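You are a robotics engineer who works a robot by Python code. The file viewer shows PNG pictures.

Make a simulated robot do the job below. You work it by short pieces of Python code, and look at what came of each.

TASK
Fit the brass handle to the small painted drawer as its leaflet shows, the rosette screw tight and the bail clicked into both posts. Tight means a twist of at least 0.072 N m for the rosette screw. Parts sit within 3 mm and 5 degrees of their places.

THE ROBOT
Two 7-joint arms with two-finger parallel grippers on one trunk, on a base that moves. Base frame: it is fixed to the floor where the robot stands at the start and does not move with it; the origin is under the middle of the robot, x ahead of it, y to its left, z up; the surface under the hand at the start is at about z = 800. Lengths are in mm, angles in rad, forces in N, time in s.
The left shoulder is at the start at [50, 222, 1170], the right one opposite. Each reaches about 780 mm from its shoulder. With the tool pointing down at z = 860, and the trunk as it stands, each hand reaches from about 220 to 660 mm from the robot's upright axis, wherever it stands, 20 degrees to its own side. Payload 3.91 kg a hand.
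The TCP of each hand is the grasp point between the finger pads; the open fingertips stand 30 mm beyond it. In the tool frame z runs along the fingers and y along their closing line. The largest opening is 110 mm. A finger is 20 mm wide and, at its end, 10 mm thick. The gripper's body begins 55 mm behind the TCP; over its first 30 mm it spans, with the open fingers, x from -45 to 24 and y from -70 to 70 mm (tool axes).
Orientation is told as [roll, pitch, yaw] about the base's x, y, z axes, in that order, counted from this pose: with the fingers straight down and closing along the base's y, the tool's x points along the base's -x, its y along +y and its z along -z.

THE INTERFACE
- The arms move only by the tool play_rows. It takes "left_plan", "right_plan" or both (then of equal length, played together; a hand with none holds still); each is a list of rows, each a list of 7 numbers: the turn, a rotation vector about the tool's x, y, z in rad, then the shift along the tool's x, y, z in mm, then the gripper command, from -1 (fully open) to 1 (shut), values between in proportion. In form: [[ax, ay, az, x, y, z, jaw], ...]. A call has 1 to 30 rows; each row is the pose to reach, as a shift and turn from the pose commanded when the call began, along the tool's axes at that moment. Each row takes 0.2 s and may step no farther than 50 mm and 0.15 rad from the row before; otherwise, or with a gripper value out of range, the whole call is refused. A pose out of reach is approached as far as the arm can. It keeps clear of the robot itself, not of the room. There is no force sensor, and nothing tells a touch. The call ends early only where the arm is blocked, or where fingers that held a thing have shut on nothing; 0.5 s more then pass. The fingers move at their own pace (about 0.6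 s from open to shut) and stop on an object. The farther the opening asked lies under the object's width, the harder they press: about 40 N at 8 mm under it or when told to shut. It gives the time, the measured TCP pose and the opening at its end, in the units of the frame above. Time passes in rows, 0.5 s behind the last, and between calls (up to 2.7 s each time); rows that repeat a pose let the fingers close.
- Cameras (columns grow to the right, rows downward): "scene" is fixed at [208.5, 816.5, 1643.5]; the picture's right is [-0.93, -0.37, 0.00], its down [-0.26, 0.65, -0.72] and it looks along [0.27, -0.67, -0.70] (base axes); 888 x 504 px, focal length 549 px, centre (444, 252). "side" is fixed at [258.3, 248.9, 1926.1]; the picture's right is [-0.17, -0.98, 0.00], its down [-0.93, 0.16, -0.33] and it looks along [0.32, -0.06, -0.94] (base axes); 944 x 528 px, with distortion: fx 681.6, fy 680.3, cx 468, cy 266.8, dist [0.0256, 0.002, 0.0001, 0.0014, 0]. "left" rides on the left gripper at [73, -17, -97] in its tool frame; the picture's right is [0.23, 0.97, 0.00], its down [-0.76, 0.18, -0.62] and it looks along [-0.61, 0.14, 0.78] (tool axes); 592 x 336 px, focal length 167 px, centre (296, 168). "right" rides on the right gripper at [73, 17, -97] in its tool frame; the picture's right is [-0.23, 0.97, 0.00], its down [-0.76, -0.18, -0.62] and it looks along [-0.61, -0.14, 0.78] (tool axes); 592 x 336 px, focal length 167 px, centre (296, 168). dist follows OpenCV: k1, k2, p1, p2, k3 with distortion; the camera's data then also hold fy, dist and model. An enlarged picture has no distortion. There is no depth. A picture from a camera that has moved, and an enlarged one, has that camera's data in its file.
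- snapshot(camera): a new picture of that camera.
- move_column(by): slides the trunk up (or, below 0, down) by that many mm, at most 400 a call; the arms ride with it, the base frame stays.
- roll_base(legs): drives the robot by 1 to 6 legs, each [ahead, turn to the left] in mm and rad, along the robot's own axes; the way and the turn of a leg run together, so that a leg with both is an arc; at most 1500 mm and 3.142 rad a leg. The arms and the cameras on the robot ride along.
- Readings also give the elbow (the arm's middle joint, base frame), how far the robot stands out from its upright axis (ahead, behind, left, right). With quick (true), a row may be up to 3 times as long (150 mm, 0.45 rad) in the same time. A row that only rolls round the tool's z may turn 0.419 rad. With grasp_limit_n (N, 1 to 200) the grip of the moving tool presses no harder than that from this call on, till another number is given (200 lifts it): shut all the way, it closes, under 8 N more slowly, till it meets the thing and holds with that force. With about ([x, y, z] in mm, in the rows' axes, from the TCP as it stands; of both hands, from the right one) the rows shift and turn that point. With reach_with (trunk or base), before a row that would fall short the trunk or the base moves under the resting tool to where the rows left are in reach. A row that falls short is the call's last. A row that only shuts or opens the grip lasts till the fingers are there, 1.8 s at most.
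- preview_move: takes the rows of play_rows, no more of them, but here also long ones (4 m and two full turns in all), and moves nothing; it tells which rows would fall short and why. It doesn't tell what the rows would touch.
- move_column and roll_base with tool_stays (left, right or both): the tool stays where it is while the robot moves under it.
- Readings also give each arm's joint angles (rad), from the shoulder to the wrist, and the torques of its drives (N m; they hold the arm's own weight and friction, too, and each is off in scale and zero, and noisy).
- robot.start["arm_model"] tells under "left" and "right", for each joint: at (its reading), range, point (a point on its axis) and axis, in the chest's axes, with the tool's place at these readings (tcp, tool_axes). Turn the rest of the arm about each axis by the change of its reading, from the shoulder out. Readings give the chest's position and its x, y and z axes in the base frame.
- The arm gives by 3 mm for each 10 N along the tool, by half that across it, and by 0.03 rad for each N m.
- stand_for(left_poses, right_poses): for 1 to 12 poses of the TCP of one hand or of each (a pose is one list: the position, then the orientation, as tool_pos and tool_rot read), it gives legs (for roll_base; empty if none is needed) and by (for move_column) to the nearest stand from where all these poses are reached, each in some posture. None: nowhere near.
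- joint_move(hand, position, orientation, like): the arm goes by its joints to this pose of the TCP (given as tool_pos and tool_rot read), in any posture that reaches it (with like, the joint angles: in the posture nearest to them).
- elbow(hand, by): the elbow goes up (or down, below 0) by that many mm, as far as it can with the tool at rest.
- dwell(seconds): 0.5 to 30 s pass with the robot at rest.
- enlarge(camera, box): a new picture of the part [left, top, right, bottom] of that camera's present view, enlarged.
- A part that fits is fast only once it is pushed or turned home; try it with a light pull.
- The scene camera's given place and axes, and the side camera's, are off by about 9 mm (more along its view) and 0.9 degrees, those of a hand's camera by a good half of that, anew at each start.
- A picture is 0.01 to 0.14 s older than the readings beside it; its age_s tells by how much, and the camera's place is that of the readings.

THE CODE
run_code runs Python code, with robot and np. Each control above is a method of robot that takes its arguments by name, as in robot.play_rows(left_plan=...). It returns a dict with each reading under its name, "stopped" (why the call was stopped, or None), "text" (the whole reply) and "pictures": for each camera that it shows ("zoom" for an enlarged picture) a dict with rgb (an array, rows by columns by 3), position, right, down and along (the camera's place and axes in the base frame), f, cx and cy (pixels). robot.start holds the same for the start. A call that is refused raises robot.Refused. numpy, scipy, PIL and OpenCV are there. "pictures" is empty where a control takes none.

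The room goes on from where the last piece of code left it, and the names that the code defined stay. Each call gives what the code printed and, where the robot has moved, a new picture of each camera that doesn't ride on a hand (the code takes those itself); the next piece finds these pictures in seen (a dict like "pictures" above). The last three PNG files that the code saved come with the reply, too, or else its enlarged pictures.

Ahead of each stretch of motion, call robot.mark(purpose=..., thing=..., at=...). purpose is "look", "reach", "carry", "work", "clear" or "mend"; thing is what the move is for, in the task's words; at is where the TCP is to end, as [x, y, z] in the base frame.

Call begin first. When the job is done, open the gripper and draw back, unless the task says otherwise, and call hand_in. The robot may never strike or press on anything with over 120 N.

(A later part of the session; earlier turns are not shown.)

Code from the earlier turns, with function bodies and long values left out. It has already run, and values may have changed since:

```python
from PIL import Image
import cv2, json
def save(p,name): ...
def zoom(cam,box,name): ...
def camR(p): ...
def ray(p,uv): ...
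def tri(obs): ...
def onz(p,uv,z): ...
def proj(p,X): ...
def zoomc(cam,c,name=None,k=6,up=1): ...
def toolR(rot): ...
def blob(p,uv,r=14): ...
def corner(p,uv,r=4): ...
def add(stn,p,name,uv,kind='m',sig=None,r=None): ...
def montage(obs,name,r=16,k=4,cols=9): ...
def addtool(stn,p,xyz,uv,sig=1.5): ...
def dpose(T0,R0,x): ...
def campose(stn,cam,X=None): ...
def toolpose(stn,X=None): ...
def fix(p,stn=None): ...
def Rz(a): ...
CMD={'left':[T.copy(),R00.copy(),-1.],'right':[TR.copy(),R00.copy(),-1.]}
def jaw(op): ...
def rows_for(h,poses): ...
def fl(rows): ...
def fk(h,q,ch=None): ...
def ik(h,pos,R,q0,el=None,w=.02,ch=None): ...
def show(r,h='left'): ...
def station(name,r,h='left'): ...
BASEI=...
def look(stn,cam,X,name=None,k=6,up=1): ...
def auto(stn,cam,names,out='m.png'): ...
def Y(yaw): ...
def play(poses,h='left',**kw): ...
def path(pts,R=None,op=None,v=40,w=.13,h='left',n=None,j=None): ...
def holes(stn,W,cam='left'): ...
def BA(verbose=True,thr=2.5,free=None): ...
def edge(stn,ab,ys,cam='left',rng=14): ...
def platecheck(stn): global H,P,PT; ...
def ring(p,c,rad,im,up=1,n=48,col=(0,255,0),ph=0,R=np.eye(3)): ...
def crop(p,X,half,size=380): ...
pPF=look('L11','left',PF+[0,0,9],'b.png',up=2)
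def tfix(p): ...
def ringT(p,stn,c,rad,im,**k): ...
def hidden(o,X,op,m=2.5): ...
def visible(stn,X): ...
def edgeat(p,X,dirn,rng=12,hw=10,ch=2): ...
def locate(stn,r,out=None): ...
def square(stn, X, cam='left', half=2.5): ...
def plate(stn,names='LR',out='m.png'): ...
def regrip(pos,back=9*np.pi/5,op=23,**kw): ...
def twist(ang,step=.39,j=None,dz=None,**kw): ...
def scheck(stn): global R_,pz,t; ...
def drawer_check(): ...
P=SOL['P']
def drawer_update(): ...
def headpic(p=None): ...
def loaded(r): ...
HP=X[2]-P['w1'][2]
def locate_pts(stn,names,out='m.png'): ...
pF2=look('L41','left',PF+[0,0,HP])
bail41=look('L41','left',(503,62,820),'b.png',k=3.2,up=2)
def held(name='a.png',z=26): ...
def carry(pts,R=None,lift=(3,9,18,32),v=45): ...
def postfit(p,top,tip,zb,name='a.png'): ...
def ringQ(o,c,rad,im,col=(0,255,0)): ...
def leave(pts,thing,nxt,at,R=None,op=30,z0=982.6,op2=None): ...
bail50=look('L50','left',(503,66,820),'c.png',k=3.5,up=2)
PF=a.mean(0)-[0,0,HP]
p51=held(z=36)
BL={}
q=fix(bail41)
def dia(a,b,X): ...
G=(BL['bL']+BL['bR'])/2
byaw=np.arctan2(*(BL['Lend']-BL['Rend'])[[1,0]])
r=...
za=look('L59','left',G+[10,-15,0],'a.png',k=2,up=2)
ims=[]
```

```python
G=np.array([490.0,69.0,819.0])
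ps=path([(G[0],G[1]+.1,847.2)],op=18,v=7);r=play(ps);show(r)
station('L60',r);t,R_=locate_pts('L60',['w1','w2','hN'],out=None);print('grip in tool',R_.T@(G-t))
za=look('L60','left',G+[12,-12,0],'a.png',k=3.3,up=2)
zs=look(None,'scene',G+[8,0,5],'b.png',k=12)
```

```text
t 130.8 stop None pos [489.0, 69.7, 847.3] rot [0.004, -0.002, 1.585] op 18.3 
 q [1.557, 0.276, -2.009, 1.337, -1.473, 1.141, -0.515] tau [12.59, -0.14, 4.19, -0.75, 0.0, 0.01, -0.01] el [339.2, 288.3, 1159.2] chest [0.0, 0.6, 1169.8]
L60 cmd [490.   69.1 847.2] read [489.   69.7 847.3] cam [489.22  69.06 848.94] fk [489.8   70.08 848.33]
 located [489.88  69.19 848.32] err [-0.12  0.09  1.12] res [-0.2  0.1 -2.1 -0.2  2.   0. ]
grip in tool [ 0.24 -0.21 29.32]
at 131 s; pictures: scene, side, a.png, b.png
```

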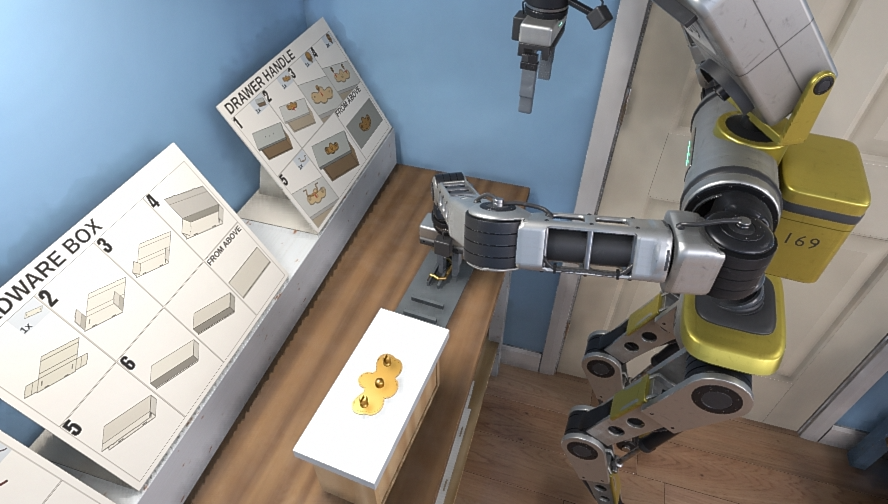

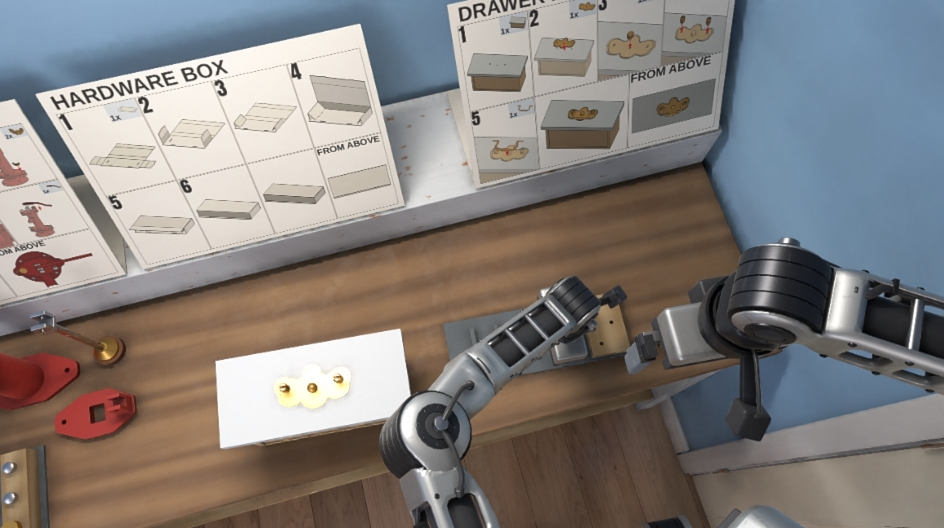

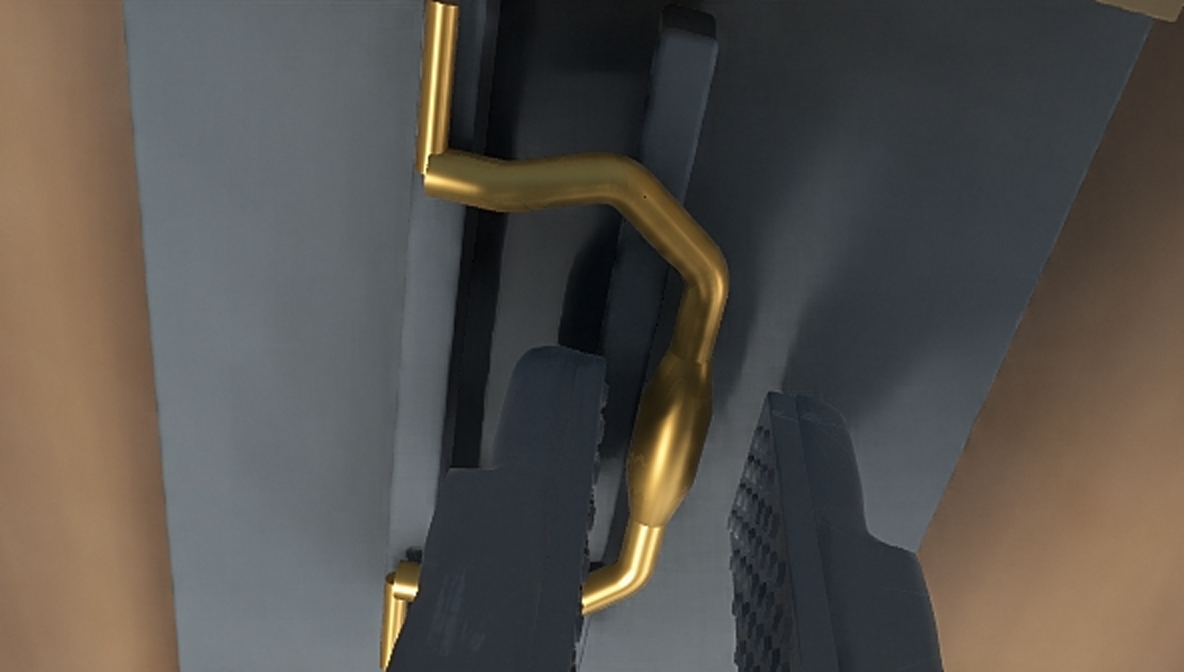

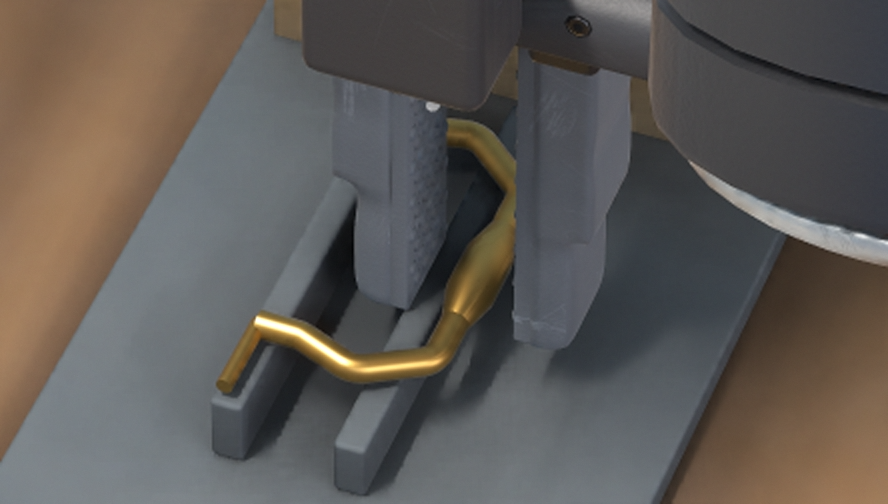

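```python
c,Rc,j=CMD['left'];c=c+[0,0,.8]
r=play([(c,Rc,j),(c,Rc,1.)],grasp_limit_n=32);show(r)
station('L61',r);t,R_=locate_pts('L61',['w1','w2','hN'],out=None);print('grip in tool',R_.T@(G-t))
BT={n:R_.T@(BL[n]-t) for n in BL};print({n:BT[n] for n in('Lend','Lroot','Rroot','Rend')})
def heldb(name='a.png'): return zoomc('left',proj(tfix(dict(BASEI['left'],cam='left')),[10,-15,28]),name,k=2.9,up=2)
b61=heldb()
zs=look(None,'scene',G+[8,0,5],'b.png',k=12)
```

```text
t 131.5 stop None pos [488.9, 69.6, 847.5] rot [0.004, -0.002, 1.584] op 7.9 
 q [1.557, 0.276, -2.009, 1.339, -1.473, 1.141, -0.515] tau [13.47, 0.86, 4.38, -0.33, -0.03, -0.06, 0.0] el [339.2, 288.3, 1159.2] chest [0.1, 0.6, 1169.7]
L61 cmd [490.   69.1 848. ] read [488.9  69.6 847.5] cam [489.08  68.96 849.13] fk [489.26  69.74 848.16]
 located [489.15  69.46 845.41] err [-0.85  0.36 -2.59] res [ 0.2  1.  -1.3  0.8  0.7 -9.4]
grip in tool [ 0.52 -0.95 26.4 ]
{'Lend': array([-43.04, -32.38,  23.92]), 'Lroot': array([-26.38, -32.21,  24.02]), 'Rroot': array([ 28.95, -31.7 ,  23.86]), 'Rend': array([ 45.18, -31.74,  23.33])}
at 132 s; pictures: scene, side, a.png, b.png
```

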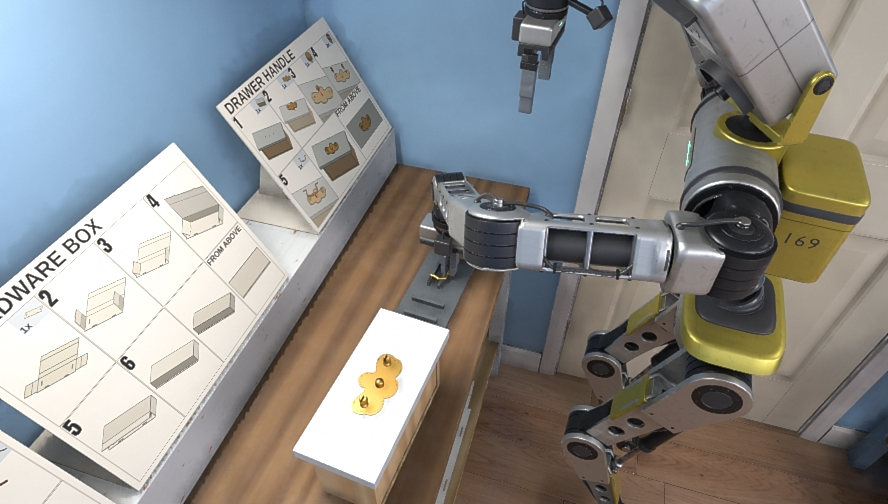

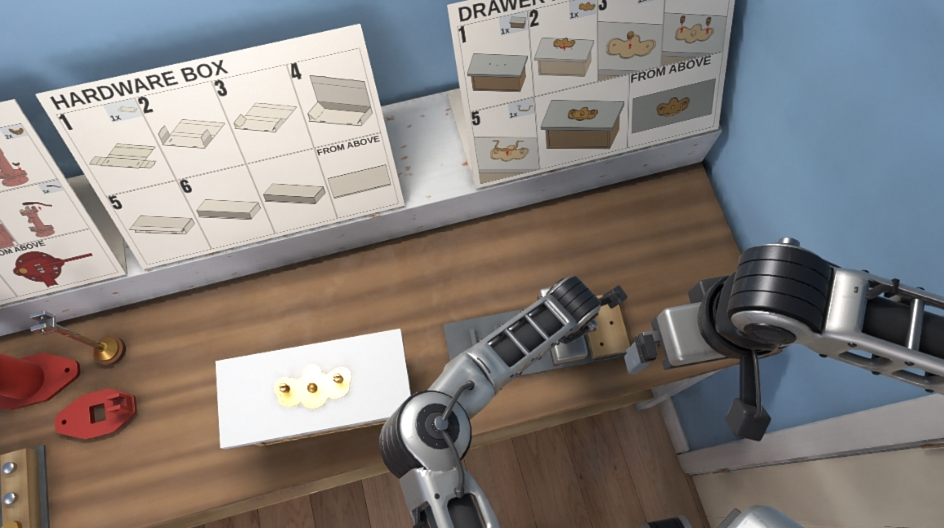

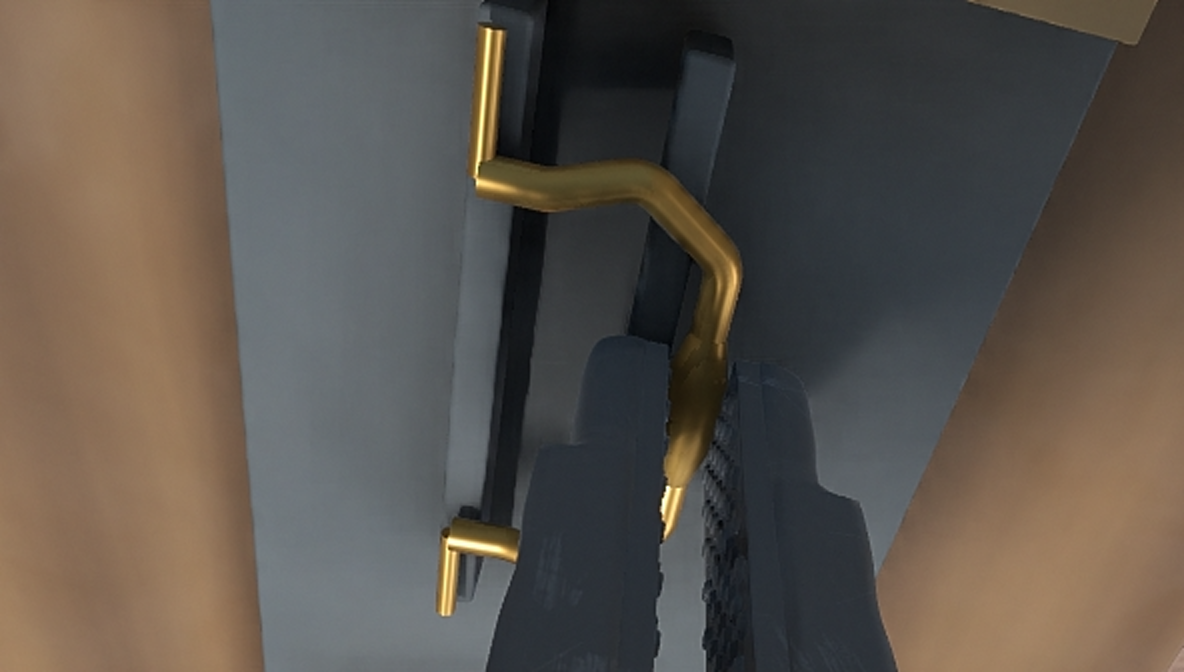

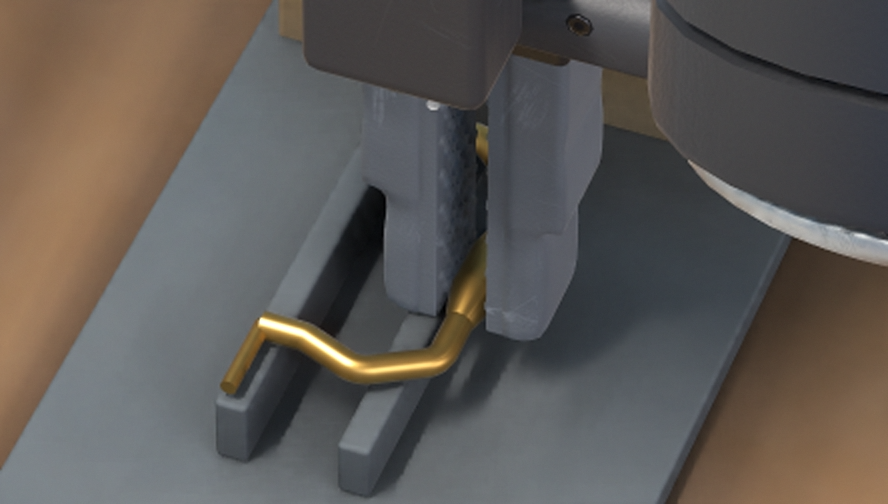

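```python
t,R_=locate_pts('L61',['w1','w2'],out=None)
BT={n:R_.T@(BL[n]-t) for n in BL};print({n:BT[n] for n in('Lend','Lroot','Rroot','Rend')})
for n,uv in(('Rend',(493,26)),('Lend',(444,612))): print(n,onz(tfix(b61),np.array(uv)/2,BT[n][2]))
dyaw=np.arctan2(*(P['dL']-P['dR'])[[1,0]]);M=(P['dL']+P['dR'])/2
pin=(BT['Lend']+BT['Rend'])/2
tg=M+[0,0,2.12+10.4]-Y(dyaw)@pin;print(tg,dyaw)
robot.mark(purpose='carry',thing='the bail',at=[float(v) for v in tg])
c,Rc,j=CMD['left']
r=play([(c+[0,0,h],Rc,j) for h in(3,10,22)]);show(r)
b62=heldb()
```

```text
located [489.29  69.57 845.32] err [-0.71  0.47 -2.68] res [-0.   0.5  0.  -0.7]
{'Lend': array([-42.99, -32.14,  23.85]), 'Lroot': array([-26.34, -32.  ,  23.95]), 'Rroot': array([ 28.99, -31.61,  23.78]), 'Rend': array([ 45.22, -31.69,  23.25])}
Rend [ 45.41 -30.3   23.25]
Lend [-40.57 -30.86  23.85]
[431.24 443.17 984.12] 1.5704805636690207
t 132.6 stop None pos [489.9, 68.9, 869.7] rot [0.004, -0.001, 1.584] op 7.5 
 q [1.599, 0.295, -1.99, 1.374, -1.456, 1.176, -0.508] tau [13.9, 0.25, 4.77, -0.65, -0.03, -0.02, 0.04] el [340.1, 293.6, 1169.8] chest [0.2, 0.6, 1169.7]
at 133 s; pictures: scene, side, a.png
```

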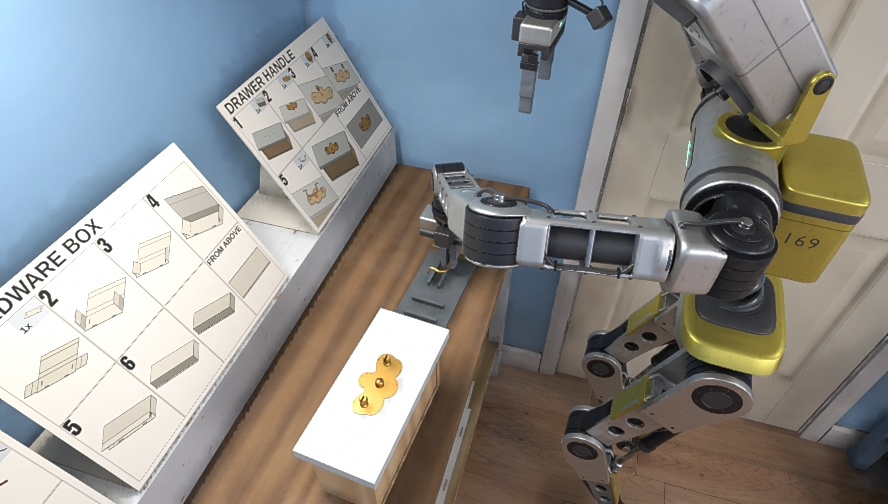

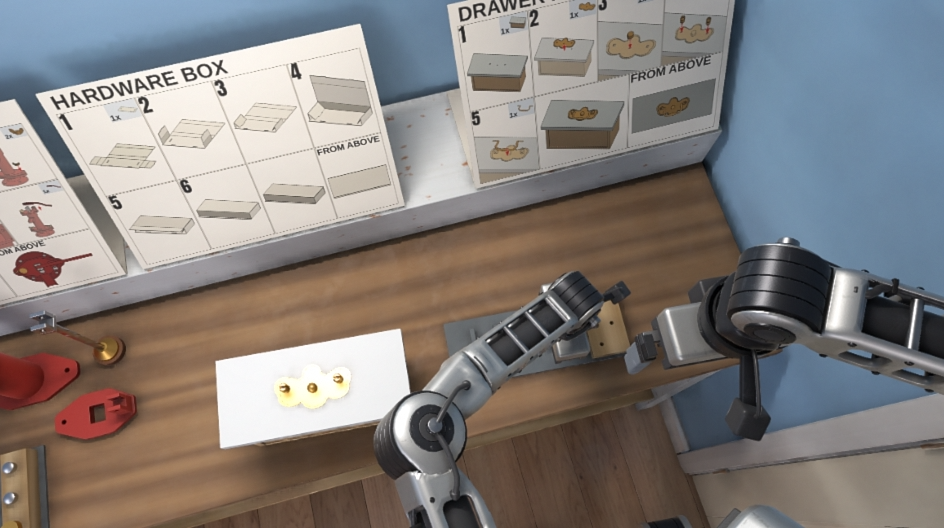

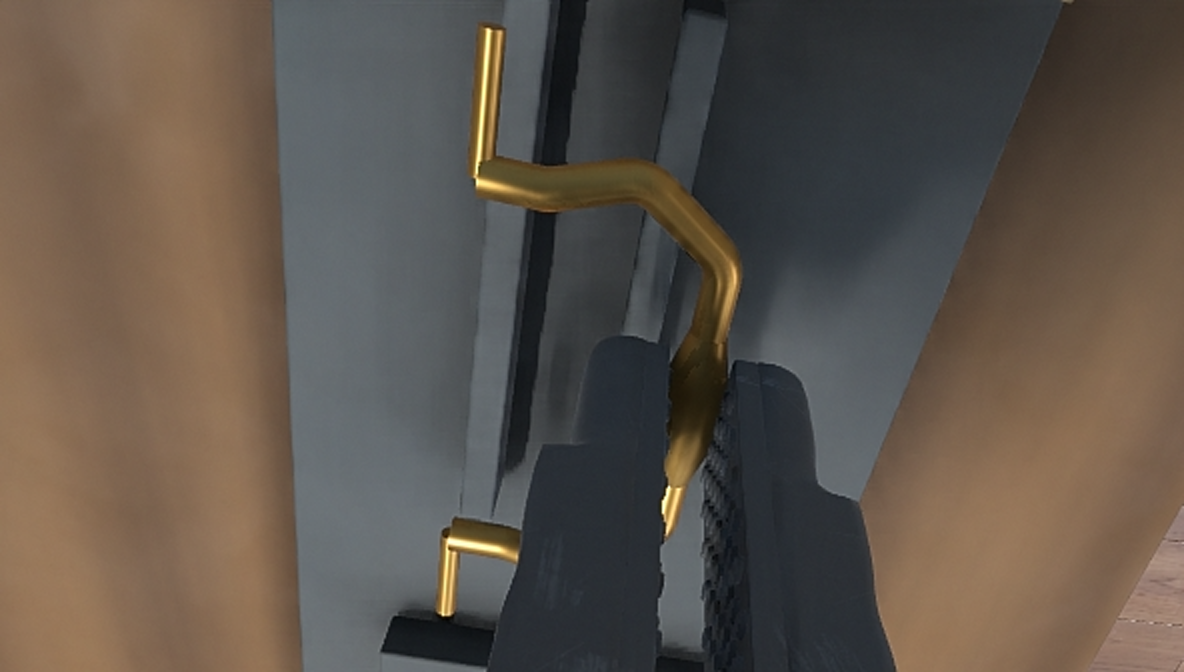

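```python
t,R_=toolpose('L60');t=t+[0,0,.1]
BT={n:R_.T@(BL[n]-t) for n in BL};print({n:BT[n] for n in('Lend','Rend')})
for n,uv in(('Rend',(493,26)),('Lend',(444,612))): BT[n]=onz(tfix(b62),np.array(uv)/2,BT[n][2]);print(n,BT[n])
print(np.linalg.norm(BT['Lend']-BT['Rend']))
pin=(BT['Lend']+BT['Rend'])/2;d=BT['Rend']-BT['Lend'];yaw=dyaw+np.arctan2(d[1],d[0])
tg=M+[0,0,2.12+HP+1.45+3.5]-Y(yaw)@pin;print(tg,yaw)
ps=path([(488,85,935),(470,190,1020),(445,340,1042),(tg[0]+1,tg[1]-12,1024),tg],R=Y(yaw),v=42)
print(robot.preview_move(left_plan=fl(rows_for('left',ps)))['text'])
r=play(ps);show(r)
t,R_=locate('L63',r)
b63=heldb()
zs=look(None,'scene',P['dL']+[-5,-10,20],'b.png',k=12)
zd=look(None,'side',P['dR']+[-5,5,20],'c.png',k=12)
```

```text
{'Lend': array([-43.46, -31.46,  26.95]), 'Rend': array([ 44.76, -31.21,  26.38])}
Rend [ 44.69 -30.76  26.38]
Lend [-43.65 -31.33  26.95]
88.34214087828799
[432.1  442.38 999.52] 1.576909155871035
every row is in reach
t 136.1 stop None pos [430.9, 441.9, 998.0] rot [0.002, 0.004, 1.571] op 7.5 
 q [1.948, 1.274, -1.983, 1.574, -1.459, 1.522, -1.293] tau [9.48, -2.54, 5.35, -0.61, -0.1, 0.0, 0.02] el [147.1, 501.3, 1201.5] chest [0.3, -0.0, 1170.2]
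L63 cmd [432.1  442.38 999.52] read [430.9 441.9 998. ] cam [431.86 441.83 999.34] fk [432.41 441.9  999.03]
 located [431.91 441.88 998.44] err [-0.2  -0.5  -1.08] n 8 res [-0.1 -0.   0.   0.1  0.1 -0.3  0.   0.2]
at 136 s; pictures: scene, side, a.png, b.png, c.png
```

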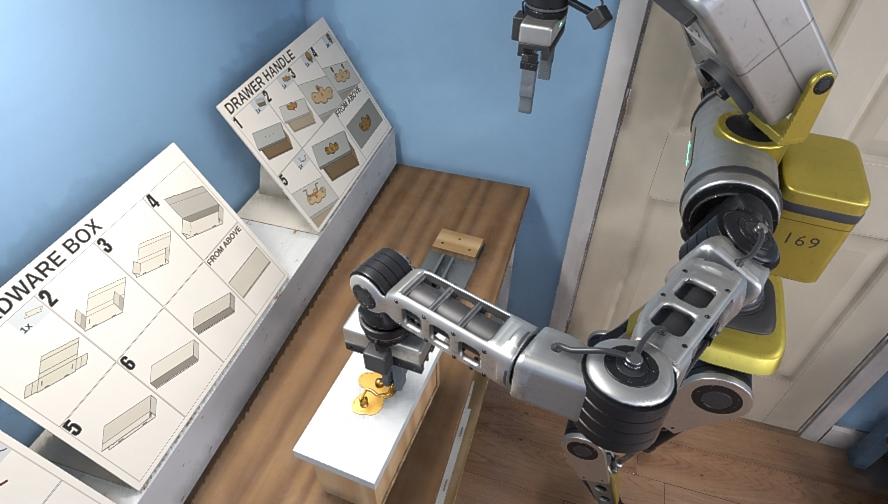

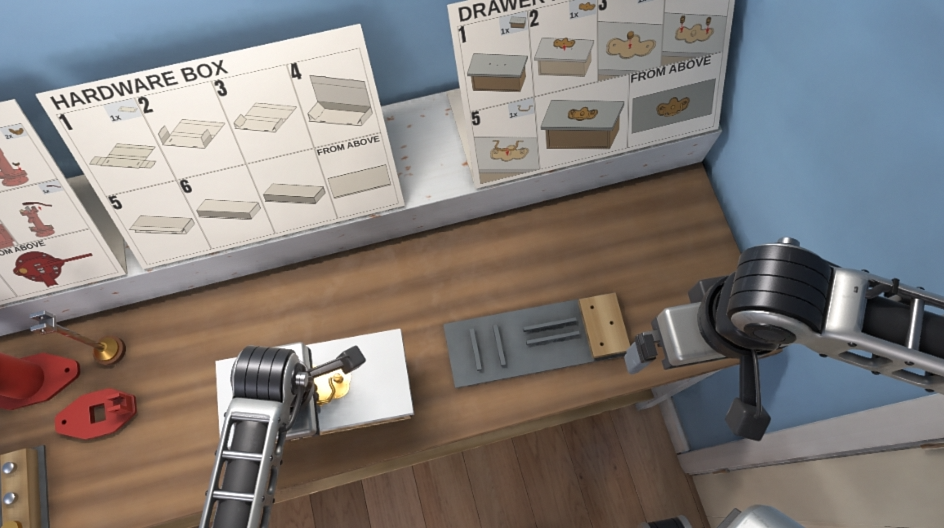

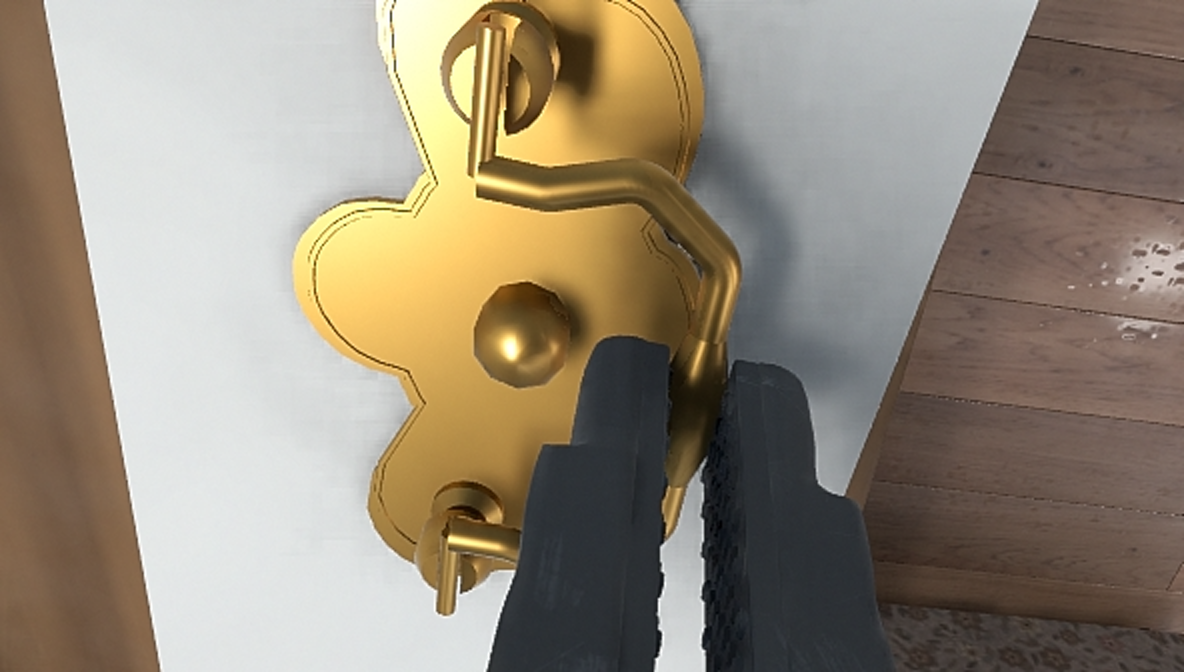

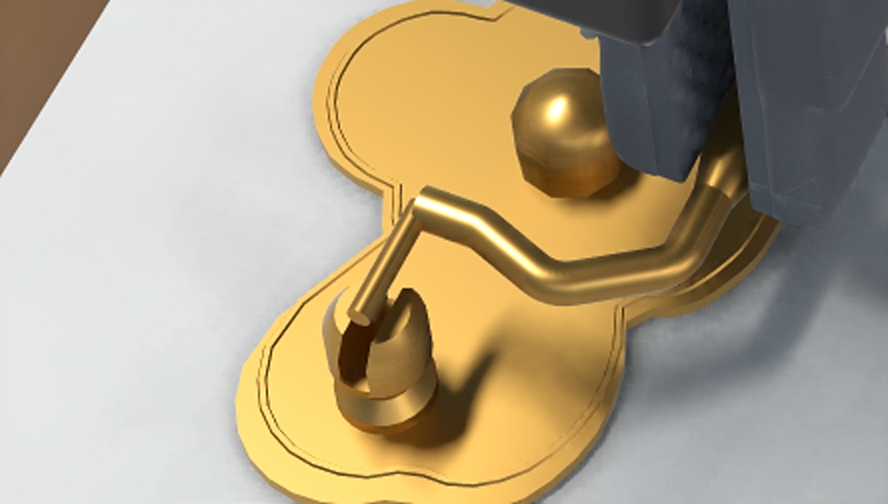

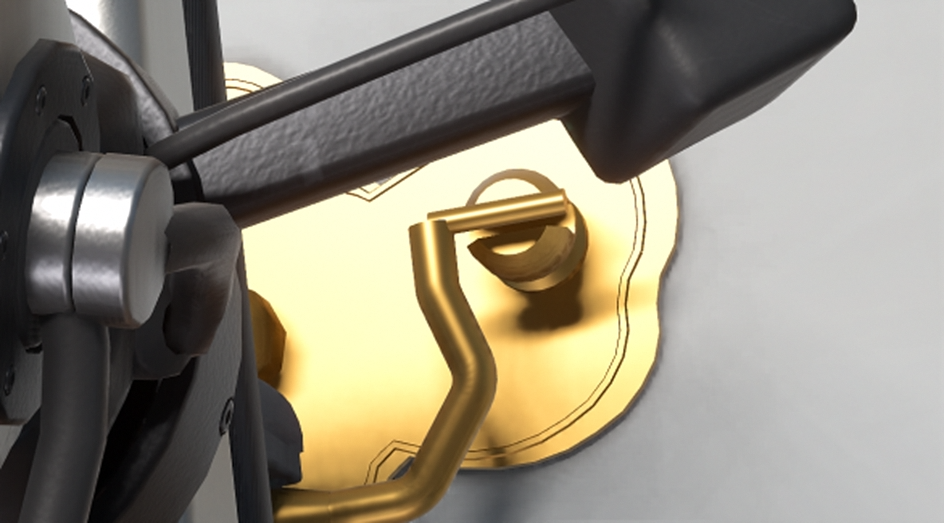

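```python
def pins(bp,uvR,uvL,zs,sL,zd,sR):
    L,e1=tri([(fix(bp,bp['st']),np.array(uvL)/2),(fix(zs),sL)]);Rr,e2=tri([(fix(bp,bp['st']),np.array(uvR)/2),(fix(zd),sR)])
    print('L pin',L-P['dL']-[0,0,2.12],e1,'R pin',Rr-P['dR']-[0,0,2.12],e2);return L,Rr
b63['st']='L63'
L,Rr=pins(b63,(493,26),(444.5,609),zs,(358,317),zd,(565,201))
print(t+R_@BT['Lend']-P['dL']-[0,0,2.12],t+R_@BT['Rend']-P['dR']-[0,0,2.12])
ims=[]
for n in('dL','dR'):
    X=P[n]+[0,0,2.12];p=look('L63','left',X+[0,0,15]);o=crop(p,X+[0,0,15],12,500);im=o['rgb'].copy();ring(o,X+[0,0,HP],4.5,im);ims.append(im)
Image.fromarray(np.hstack(ims)).save('a.png')
```

```text
L pin [-0.43  3.62 22.43] [0.04 0.04] R pin [-0.98 -7.91 25.77] [0.08 0.08]
[-0.15  5.65 21.08] [-0.38 -6.99 21.96]
at 136 s; pictures: a.png
```

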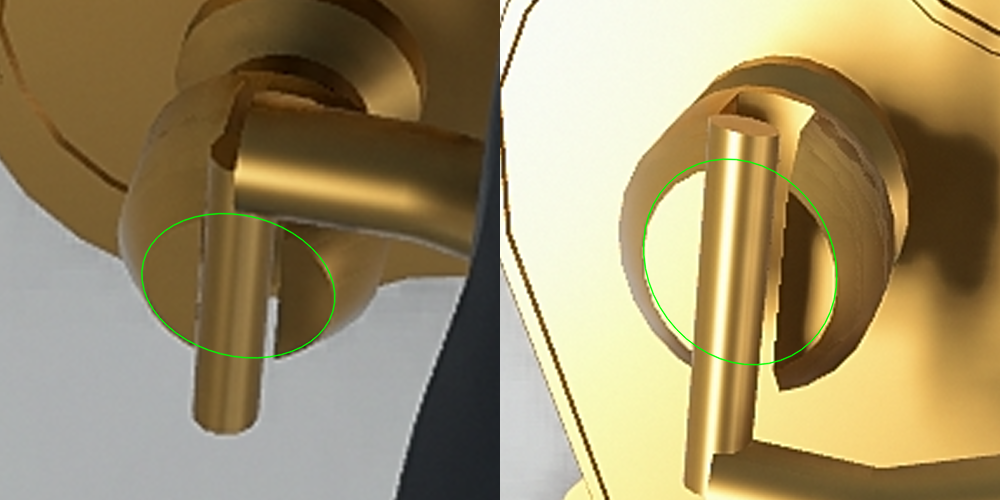

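```python
c,Rc,j=CMD['left']
r=play([(np.array(p_),Rc,j) for p_ in((432.3,442.9,998),(432.35,443.1,996.3),(432.35,443.1,995.4))]);show(r)
def bcheck(stn):
    global t,R_,bp,zs,zd
    t,R_=locate(stn,r);bp=heldb(None);bp['st']=stn
    zs=look(None,'scene',P['dL']+[-5,-10,20],'b.png',k=12)
    zd=look(None,'side',P['dR']+[-5,5,20],'c.png',k=12)
    ims=[]
    for n in('dL','dR'):
        X=P[n]+[0,0,2.12];p=look(stn,'left',X+[0,0,15]);o=crop(p,X+[0,0,15],13,500);im=o['rgb'].copy();ring(o,X+[0,0,HP],4.5,im);ims.append(im)
    top=np.hstack(ims);Image.fromarray(np.vstack([cv2.resize(bp['rgb'],None,fx=2,fy=2,interpolation=cv2.INTER_CUBIC),np.pad(top,((0,0),(0,184),(0,0)))])).save('a.png')
bcheck('L64')
```

```text
t 137.2 stop None pos [431.9, 442.8, 995.5] rot [0.001, 0.002, 1.575] op 7.5 
 q [1.941, 1.274, -1.984, 1.571, -1.463, 1.513, -1.297] tau [8.46, -3.24, 5.59, -0.6, 0.07, -0.01, 0.01] el [152.9, 499.9, 1201.0] chest [0.3, 0.1, 1170.2]
L64 cmd [432.35 443.1  995.4 ] read [431.9 442.8 995.5] cam [432.4  442.48 997.36] fk [433.11 443.21 996.14]
 located [432.2  442.93 995.05] err [-0.15 -0.17 -0.35] n 8 res [-0.2 -0.   0.1  0.2  0.2  0.  -0.  -0.1]
at 137 s; pictures: scene, side, b.png, c.png, a.png
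```

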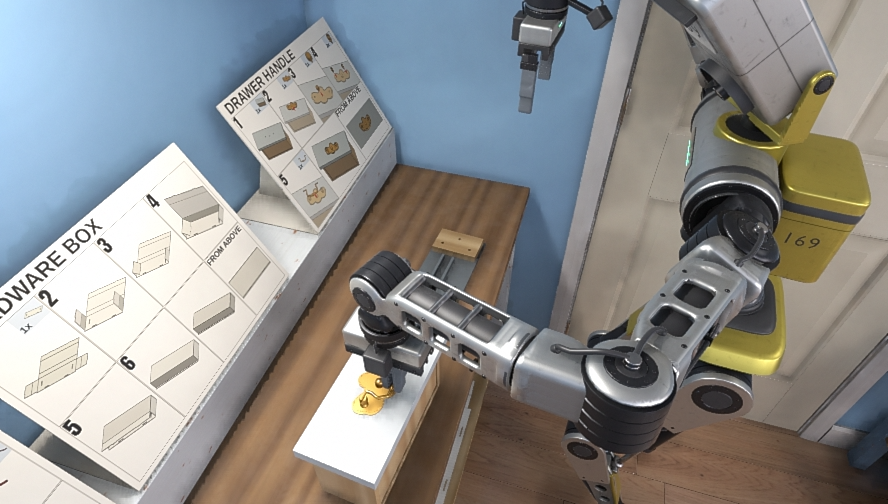

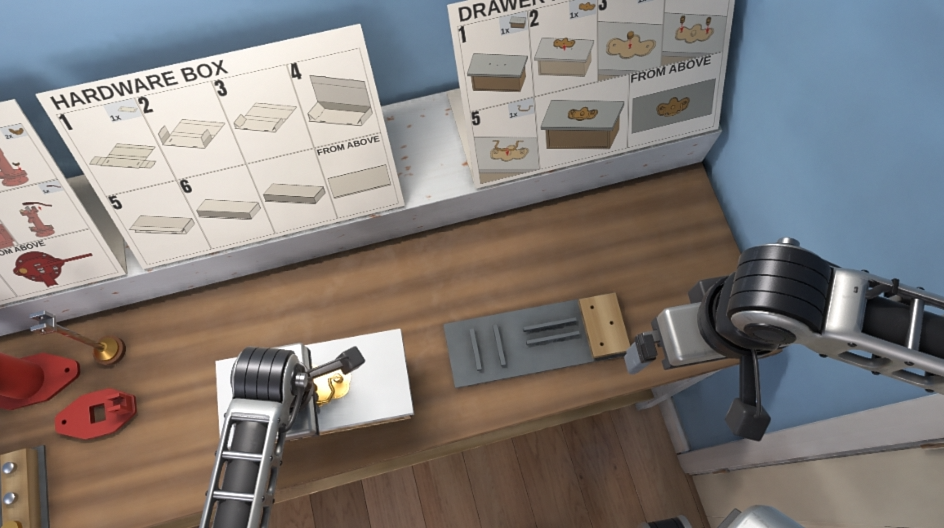

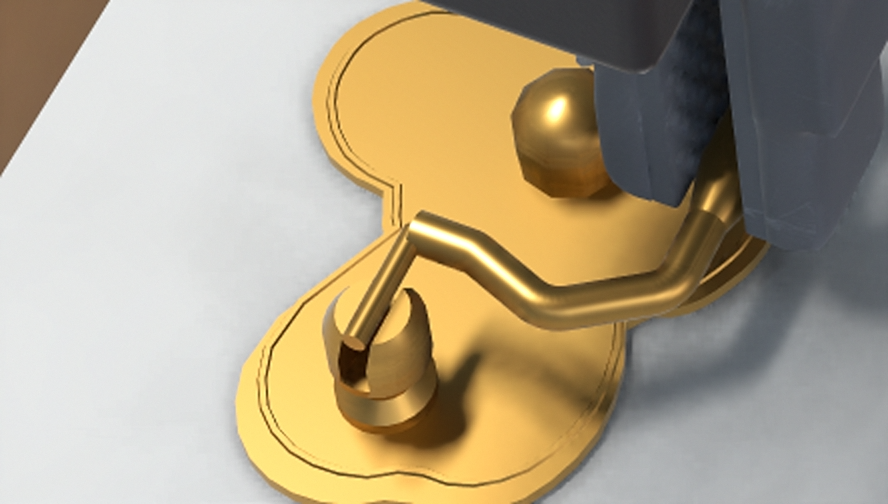

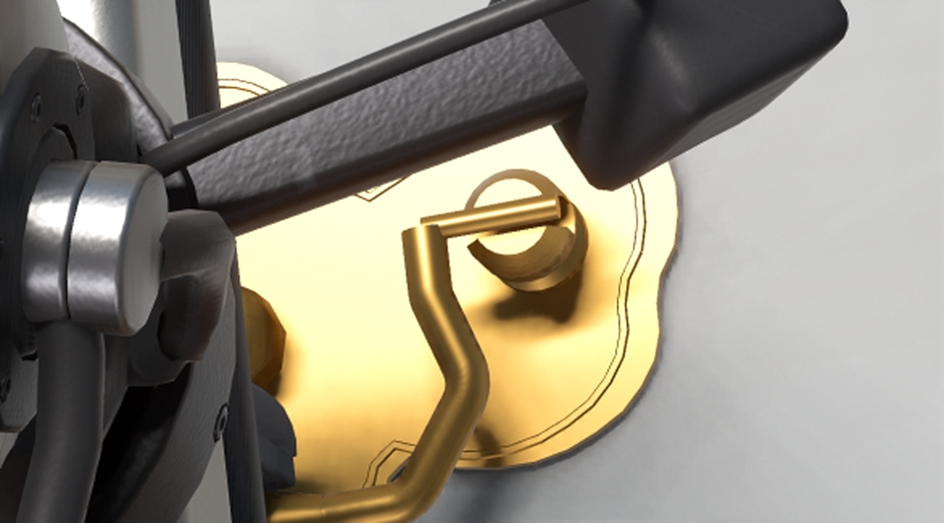

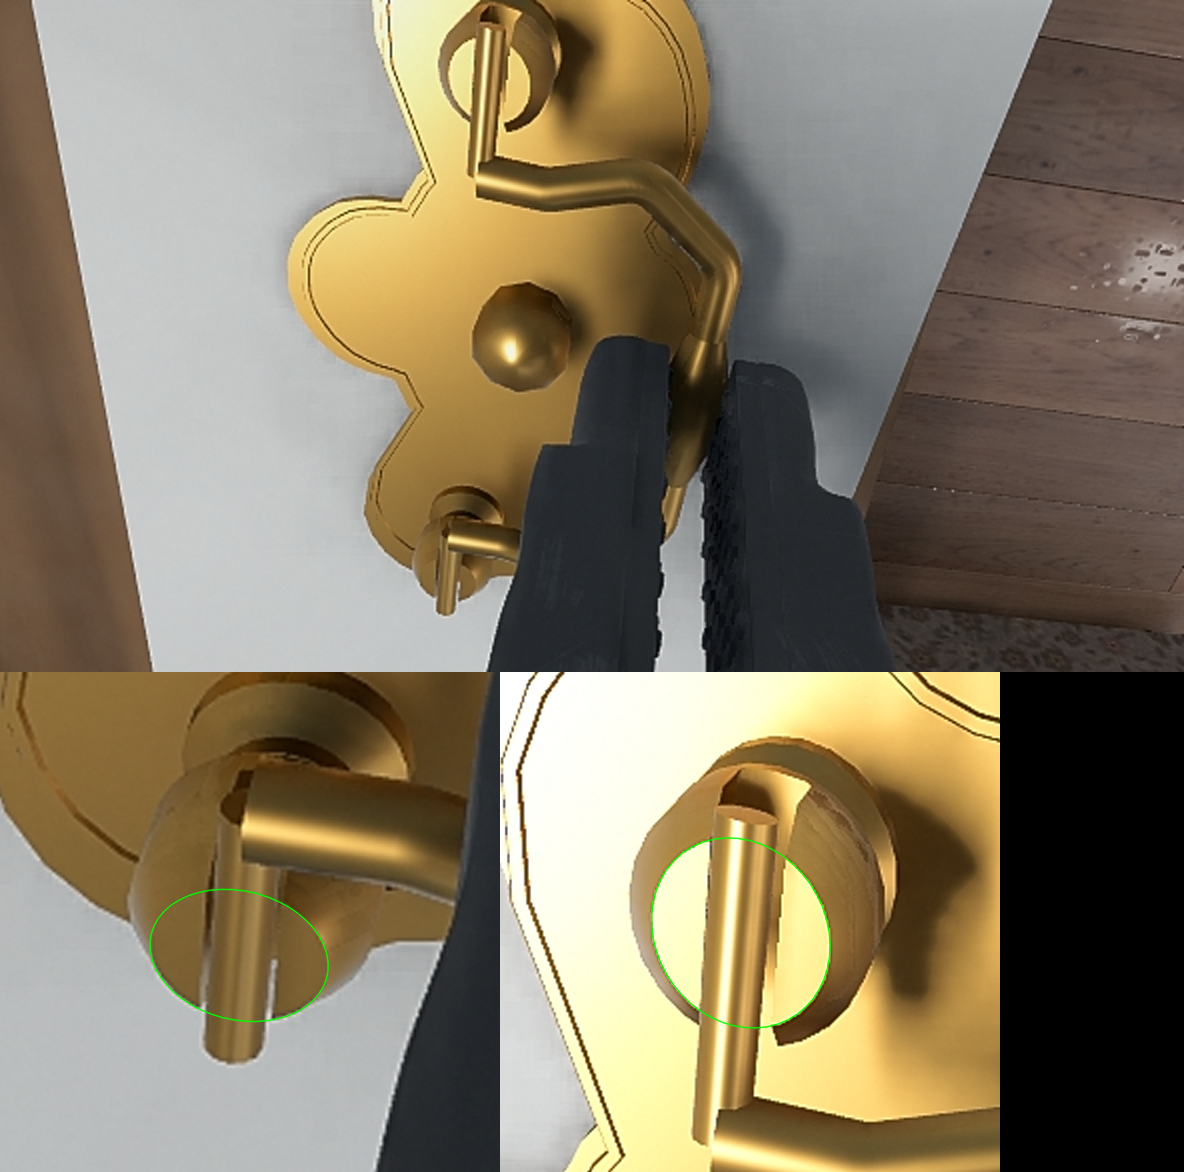

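```python
c,Rc,j=CMD['left']
robot.mark(purpose='work',thing='the bail',at=[432.4,443.2,986.5])
r=play([(np.array((432.35,443.2,z)),Rc,j) for z in(994.3,993,991.5,990,988.5,987.3)]);show(r)
bcheck('L65')
```

```text
t 138.5 stop None pos [431.7, 444.0, 988.9] rot [0.0, 0.002, 1.575] op 7.5 
 q [1.925, 1.276, -1.988, 1.573, -1.468, 1.494, -1.299] tau [7.79, -2.14, 4.84, 0.0, -0.1, -0.1, 0.07] el [150.2, 501.8, 1198.8] chest [0.2, -0.1, 1170.2]
L65 cmd [432.35 443.2  987.3 ] read [431.7 444.  988.9] cam [432.59 443.5  989.25] fk [432.55 443.32 988.58]
 located [432.24 443.53 988.59] err [-0.11  0.33  1.29] n 8 res [-0.  -0.1  0.1  0.1  0.  -0.2  0.   0.2]
at 139 s; pictures: scene, side, b.png, c.png, a.png
```

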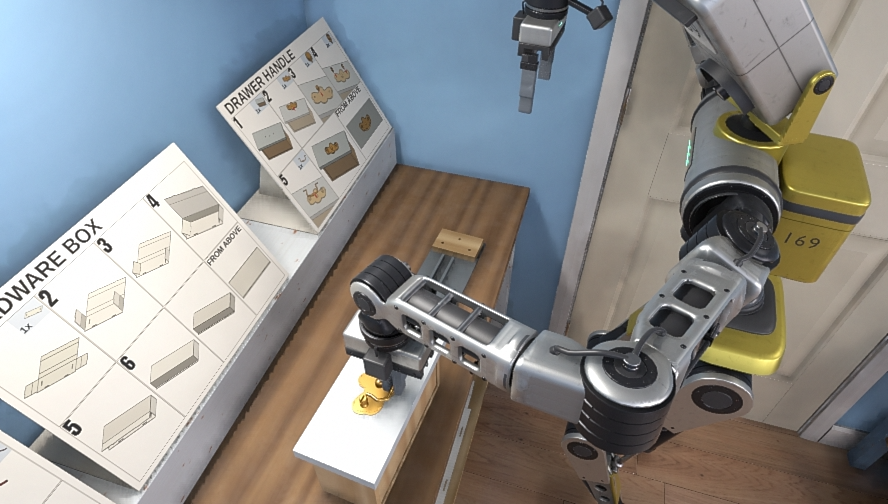

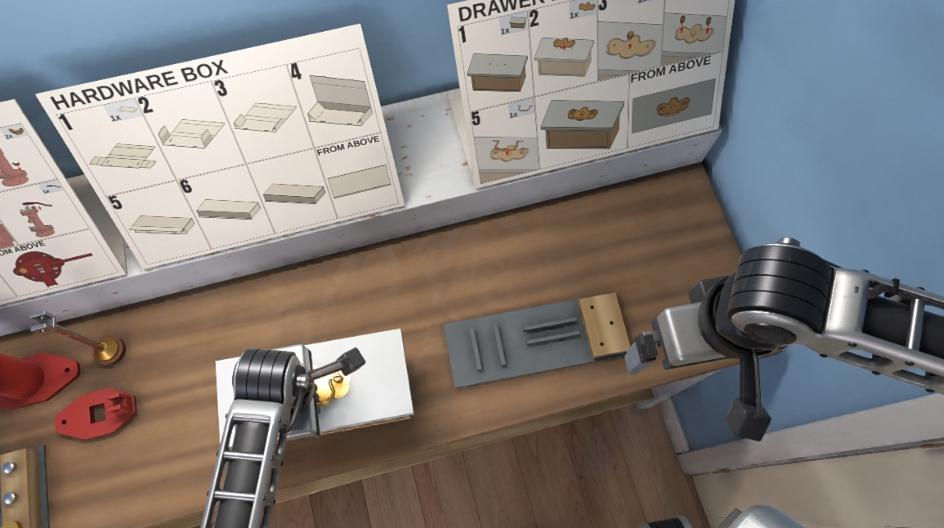

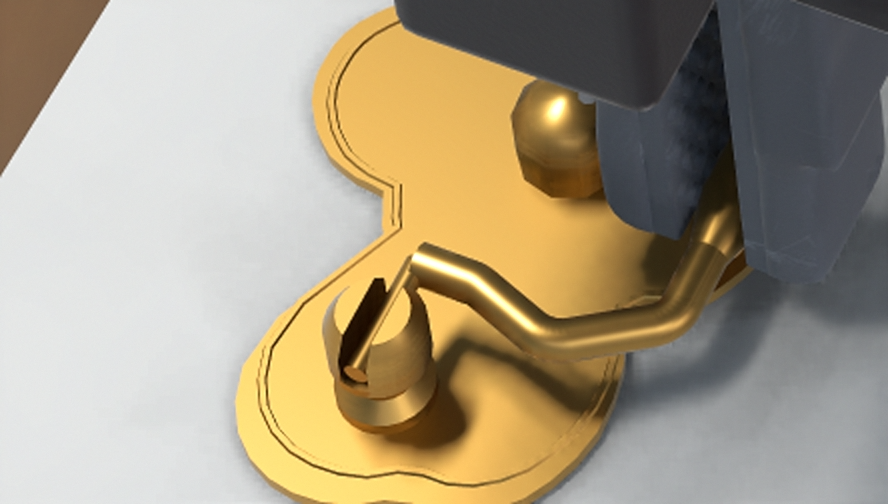

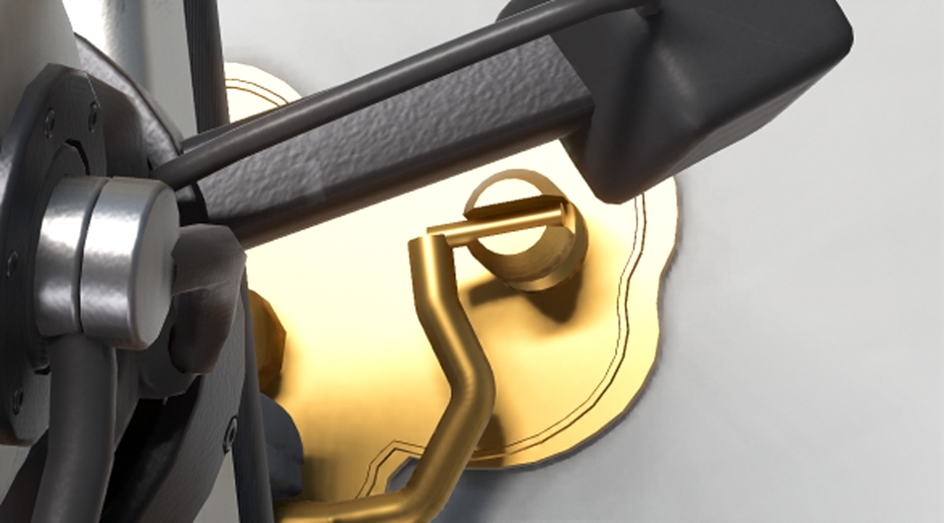

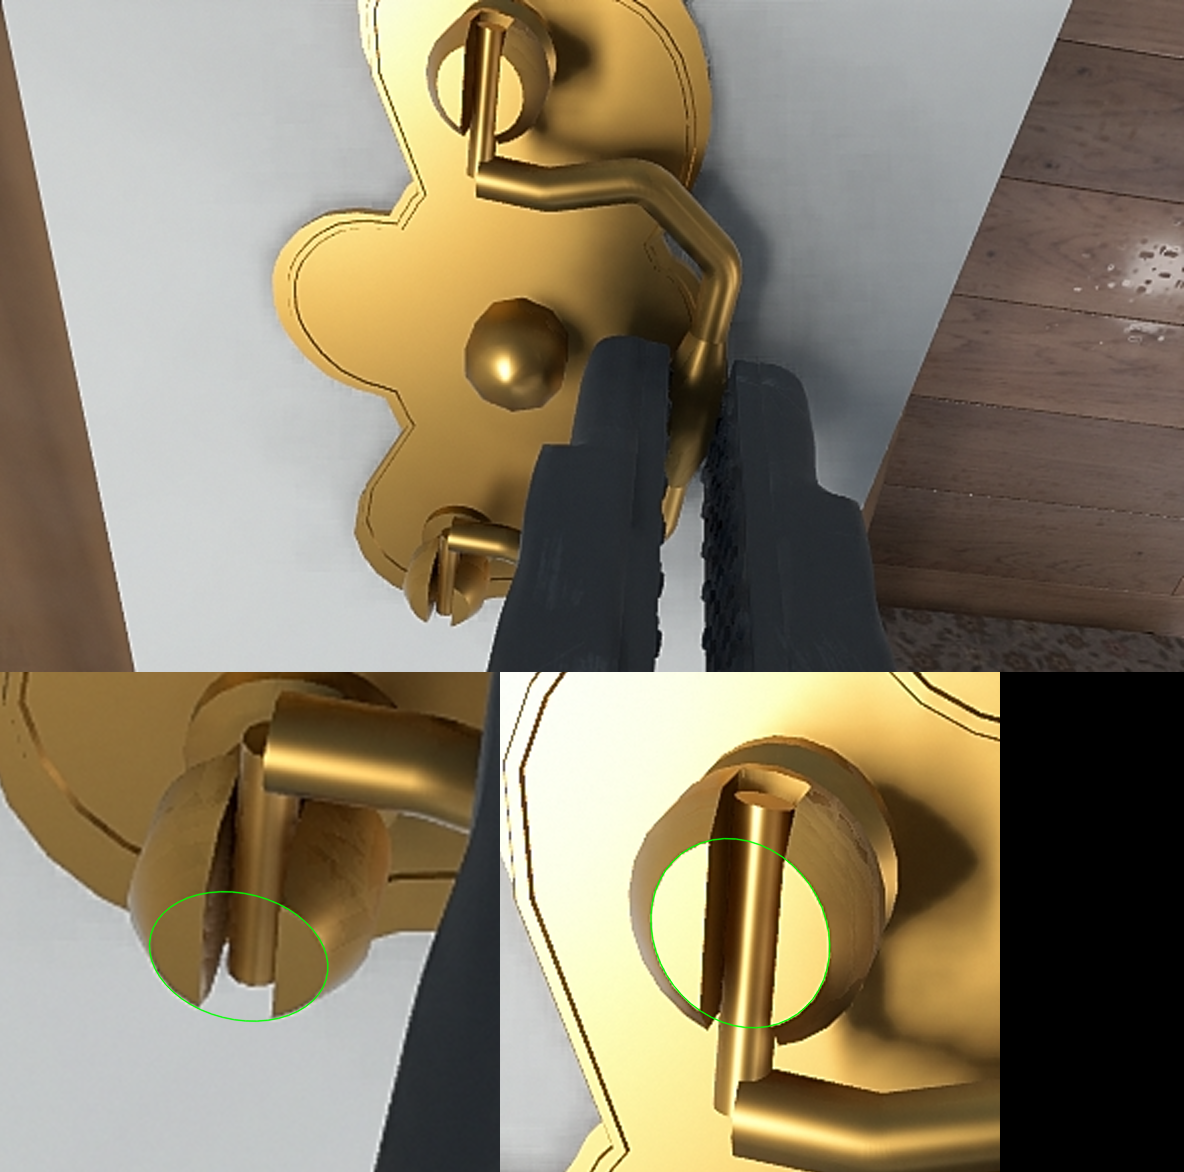

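```python
pins(bp,(493,26),(444.5,609),zs,(357,373),zd,(566,215))
c,Rc,j=CMD['left']
r=play([(np.array((432.35,443.2,z)),Rc,j) for z in(986.4,985.6,984.9)]);show(r)
bcheck('L66')
```

```text
L pin [-0.08  5.44 12.56] [0.1 0.1] R pin [-0.7  -6.39 16.61] [0.11 0.11]
t 139.4 stop None pos [430.5, 443.4, 988.3] rot [0.0, 0.002, 1.575] op 7.5 
 q [1.922, 1.276, -1.988, 1.573, -1.468, 1.491, -1.297] tau [5.87, -2.87, 3.7, -0.21, 0.01, -0.27, 0.06] el [147.9, 504.9, 1200.5] chest [-0.1, -0.3, 1170.3]
L66 cmd [432.35 443.2  984.9 ] read [430.5 443.4 988.3] cam [431.42 443.17 989.22] fk [432.25 442.97 987.53]
 located [432.15 443.13 987.52] err [-0.2  -0.07  2.62] n 8 res [-0.1 -0.   0.1  0.   0.1 -0.2  0.   0. ]
at 139 s; pictures: scene, side, b.png, c.png, a.png
```

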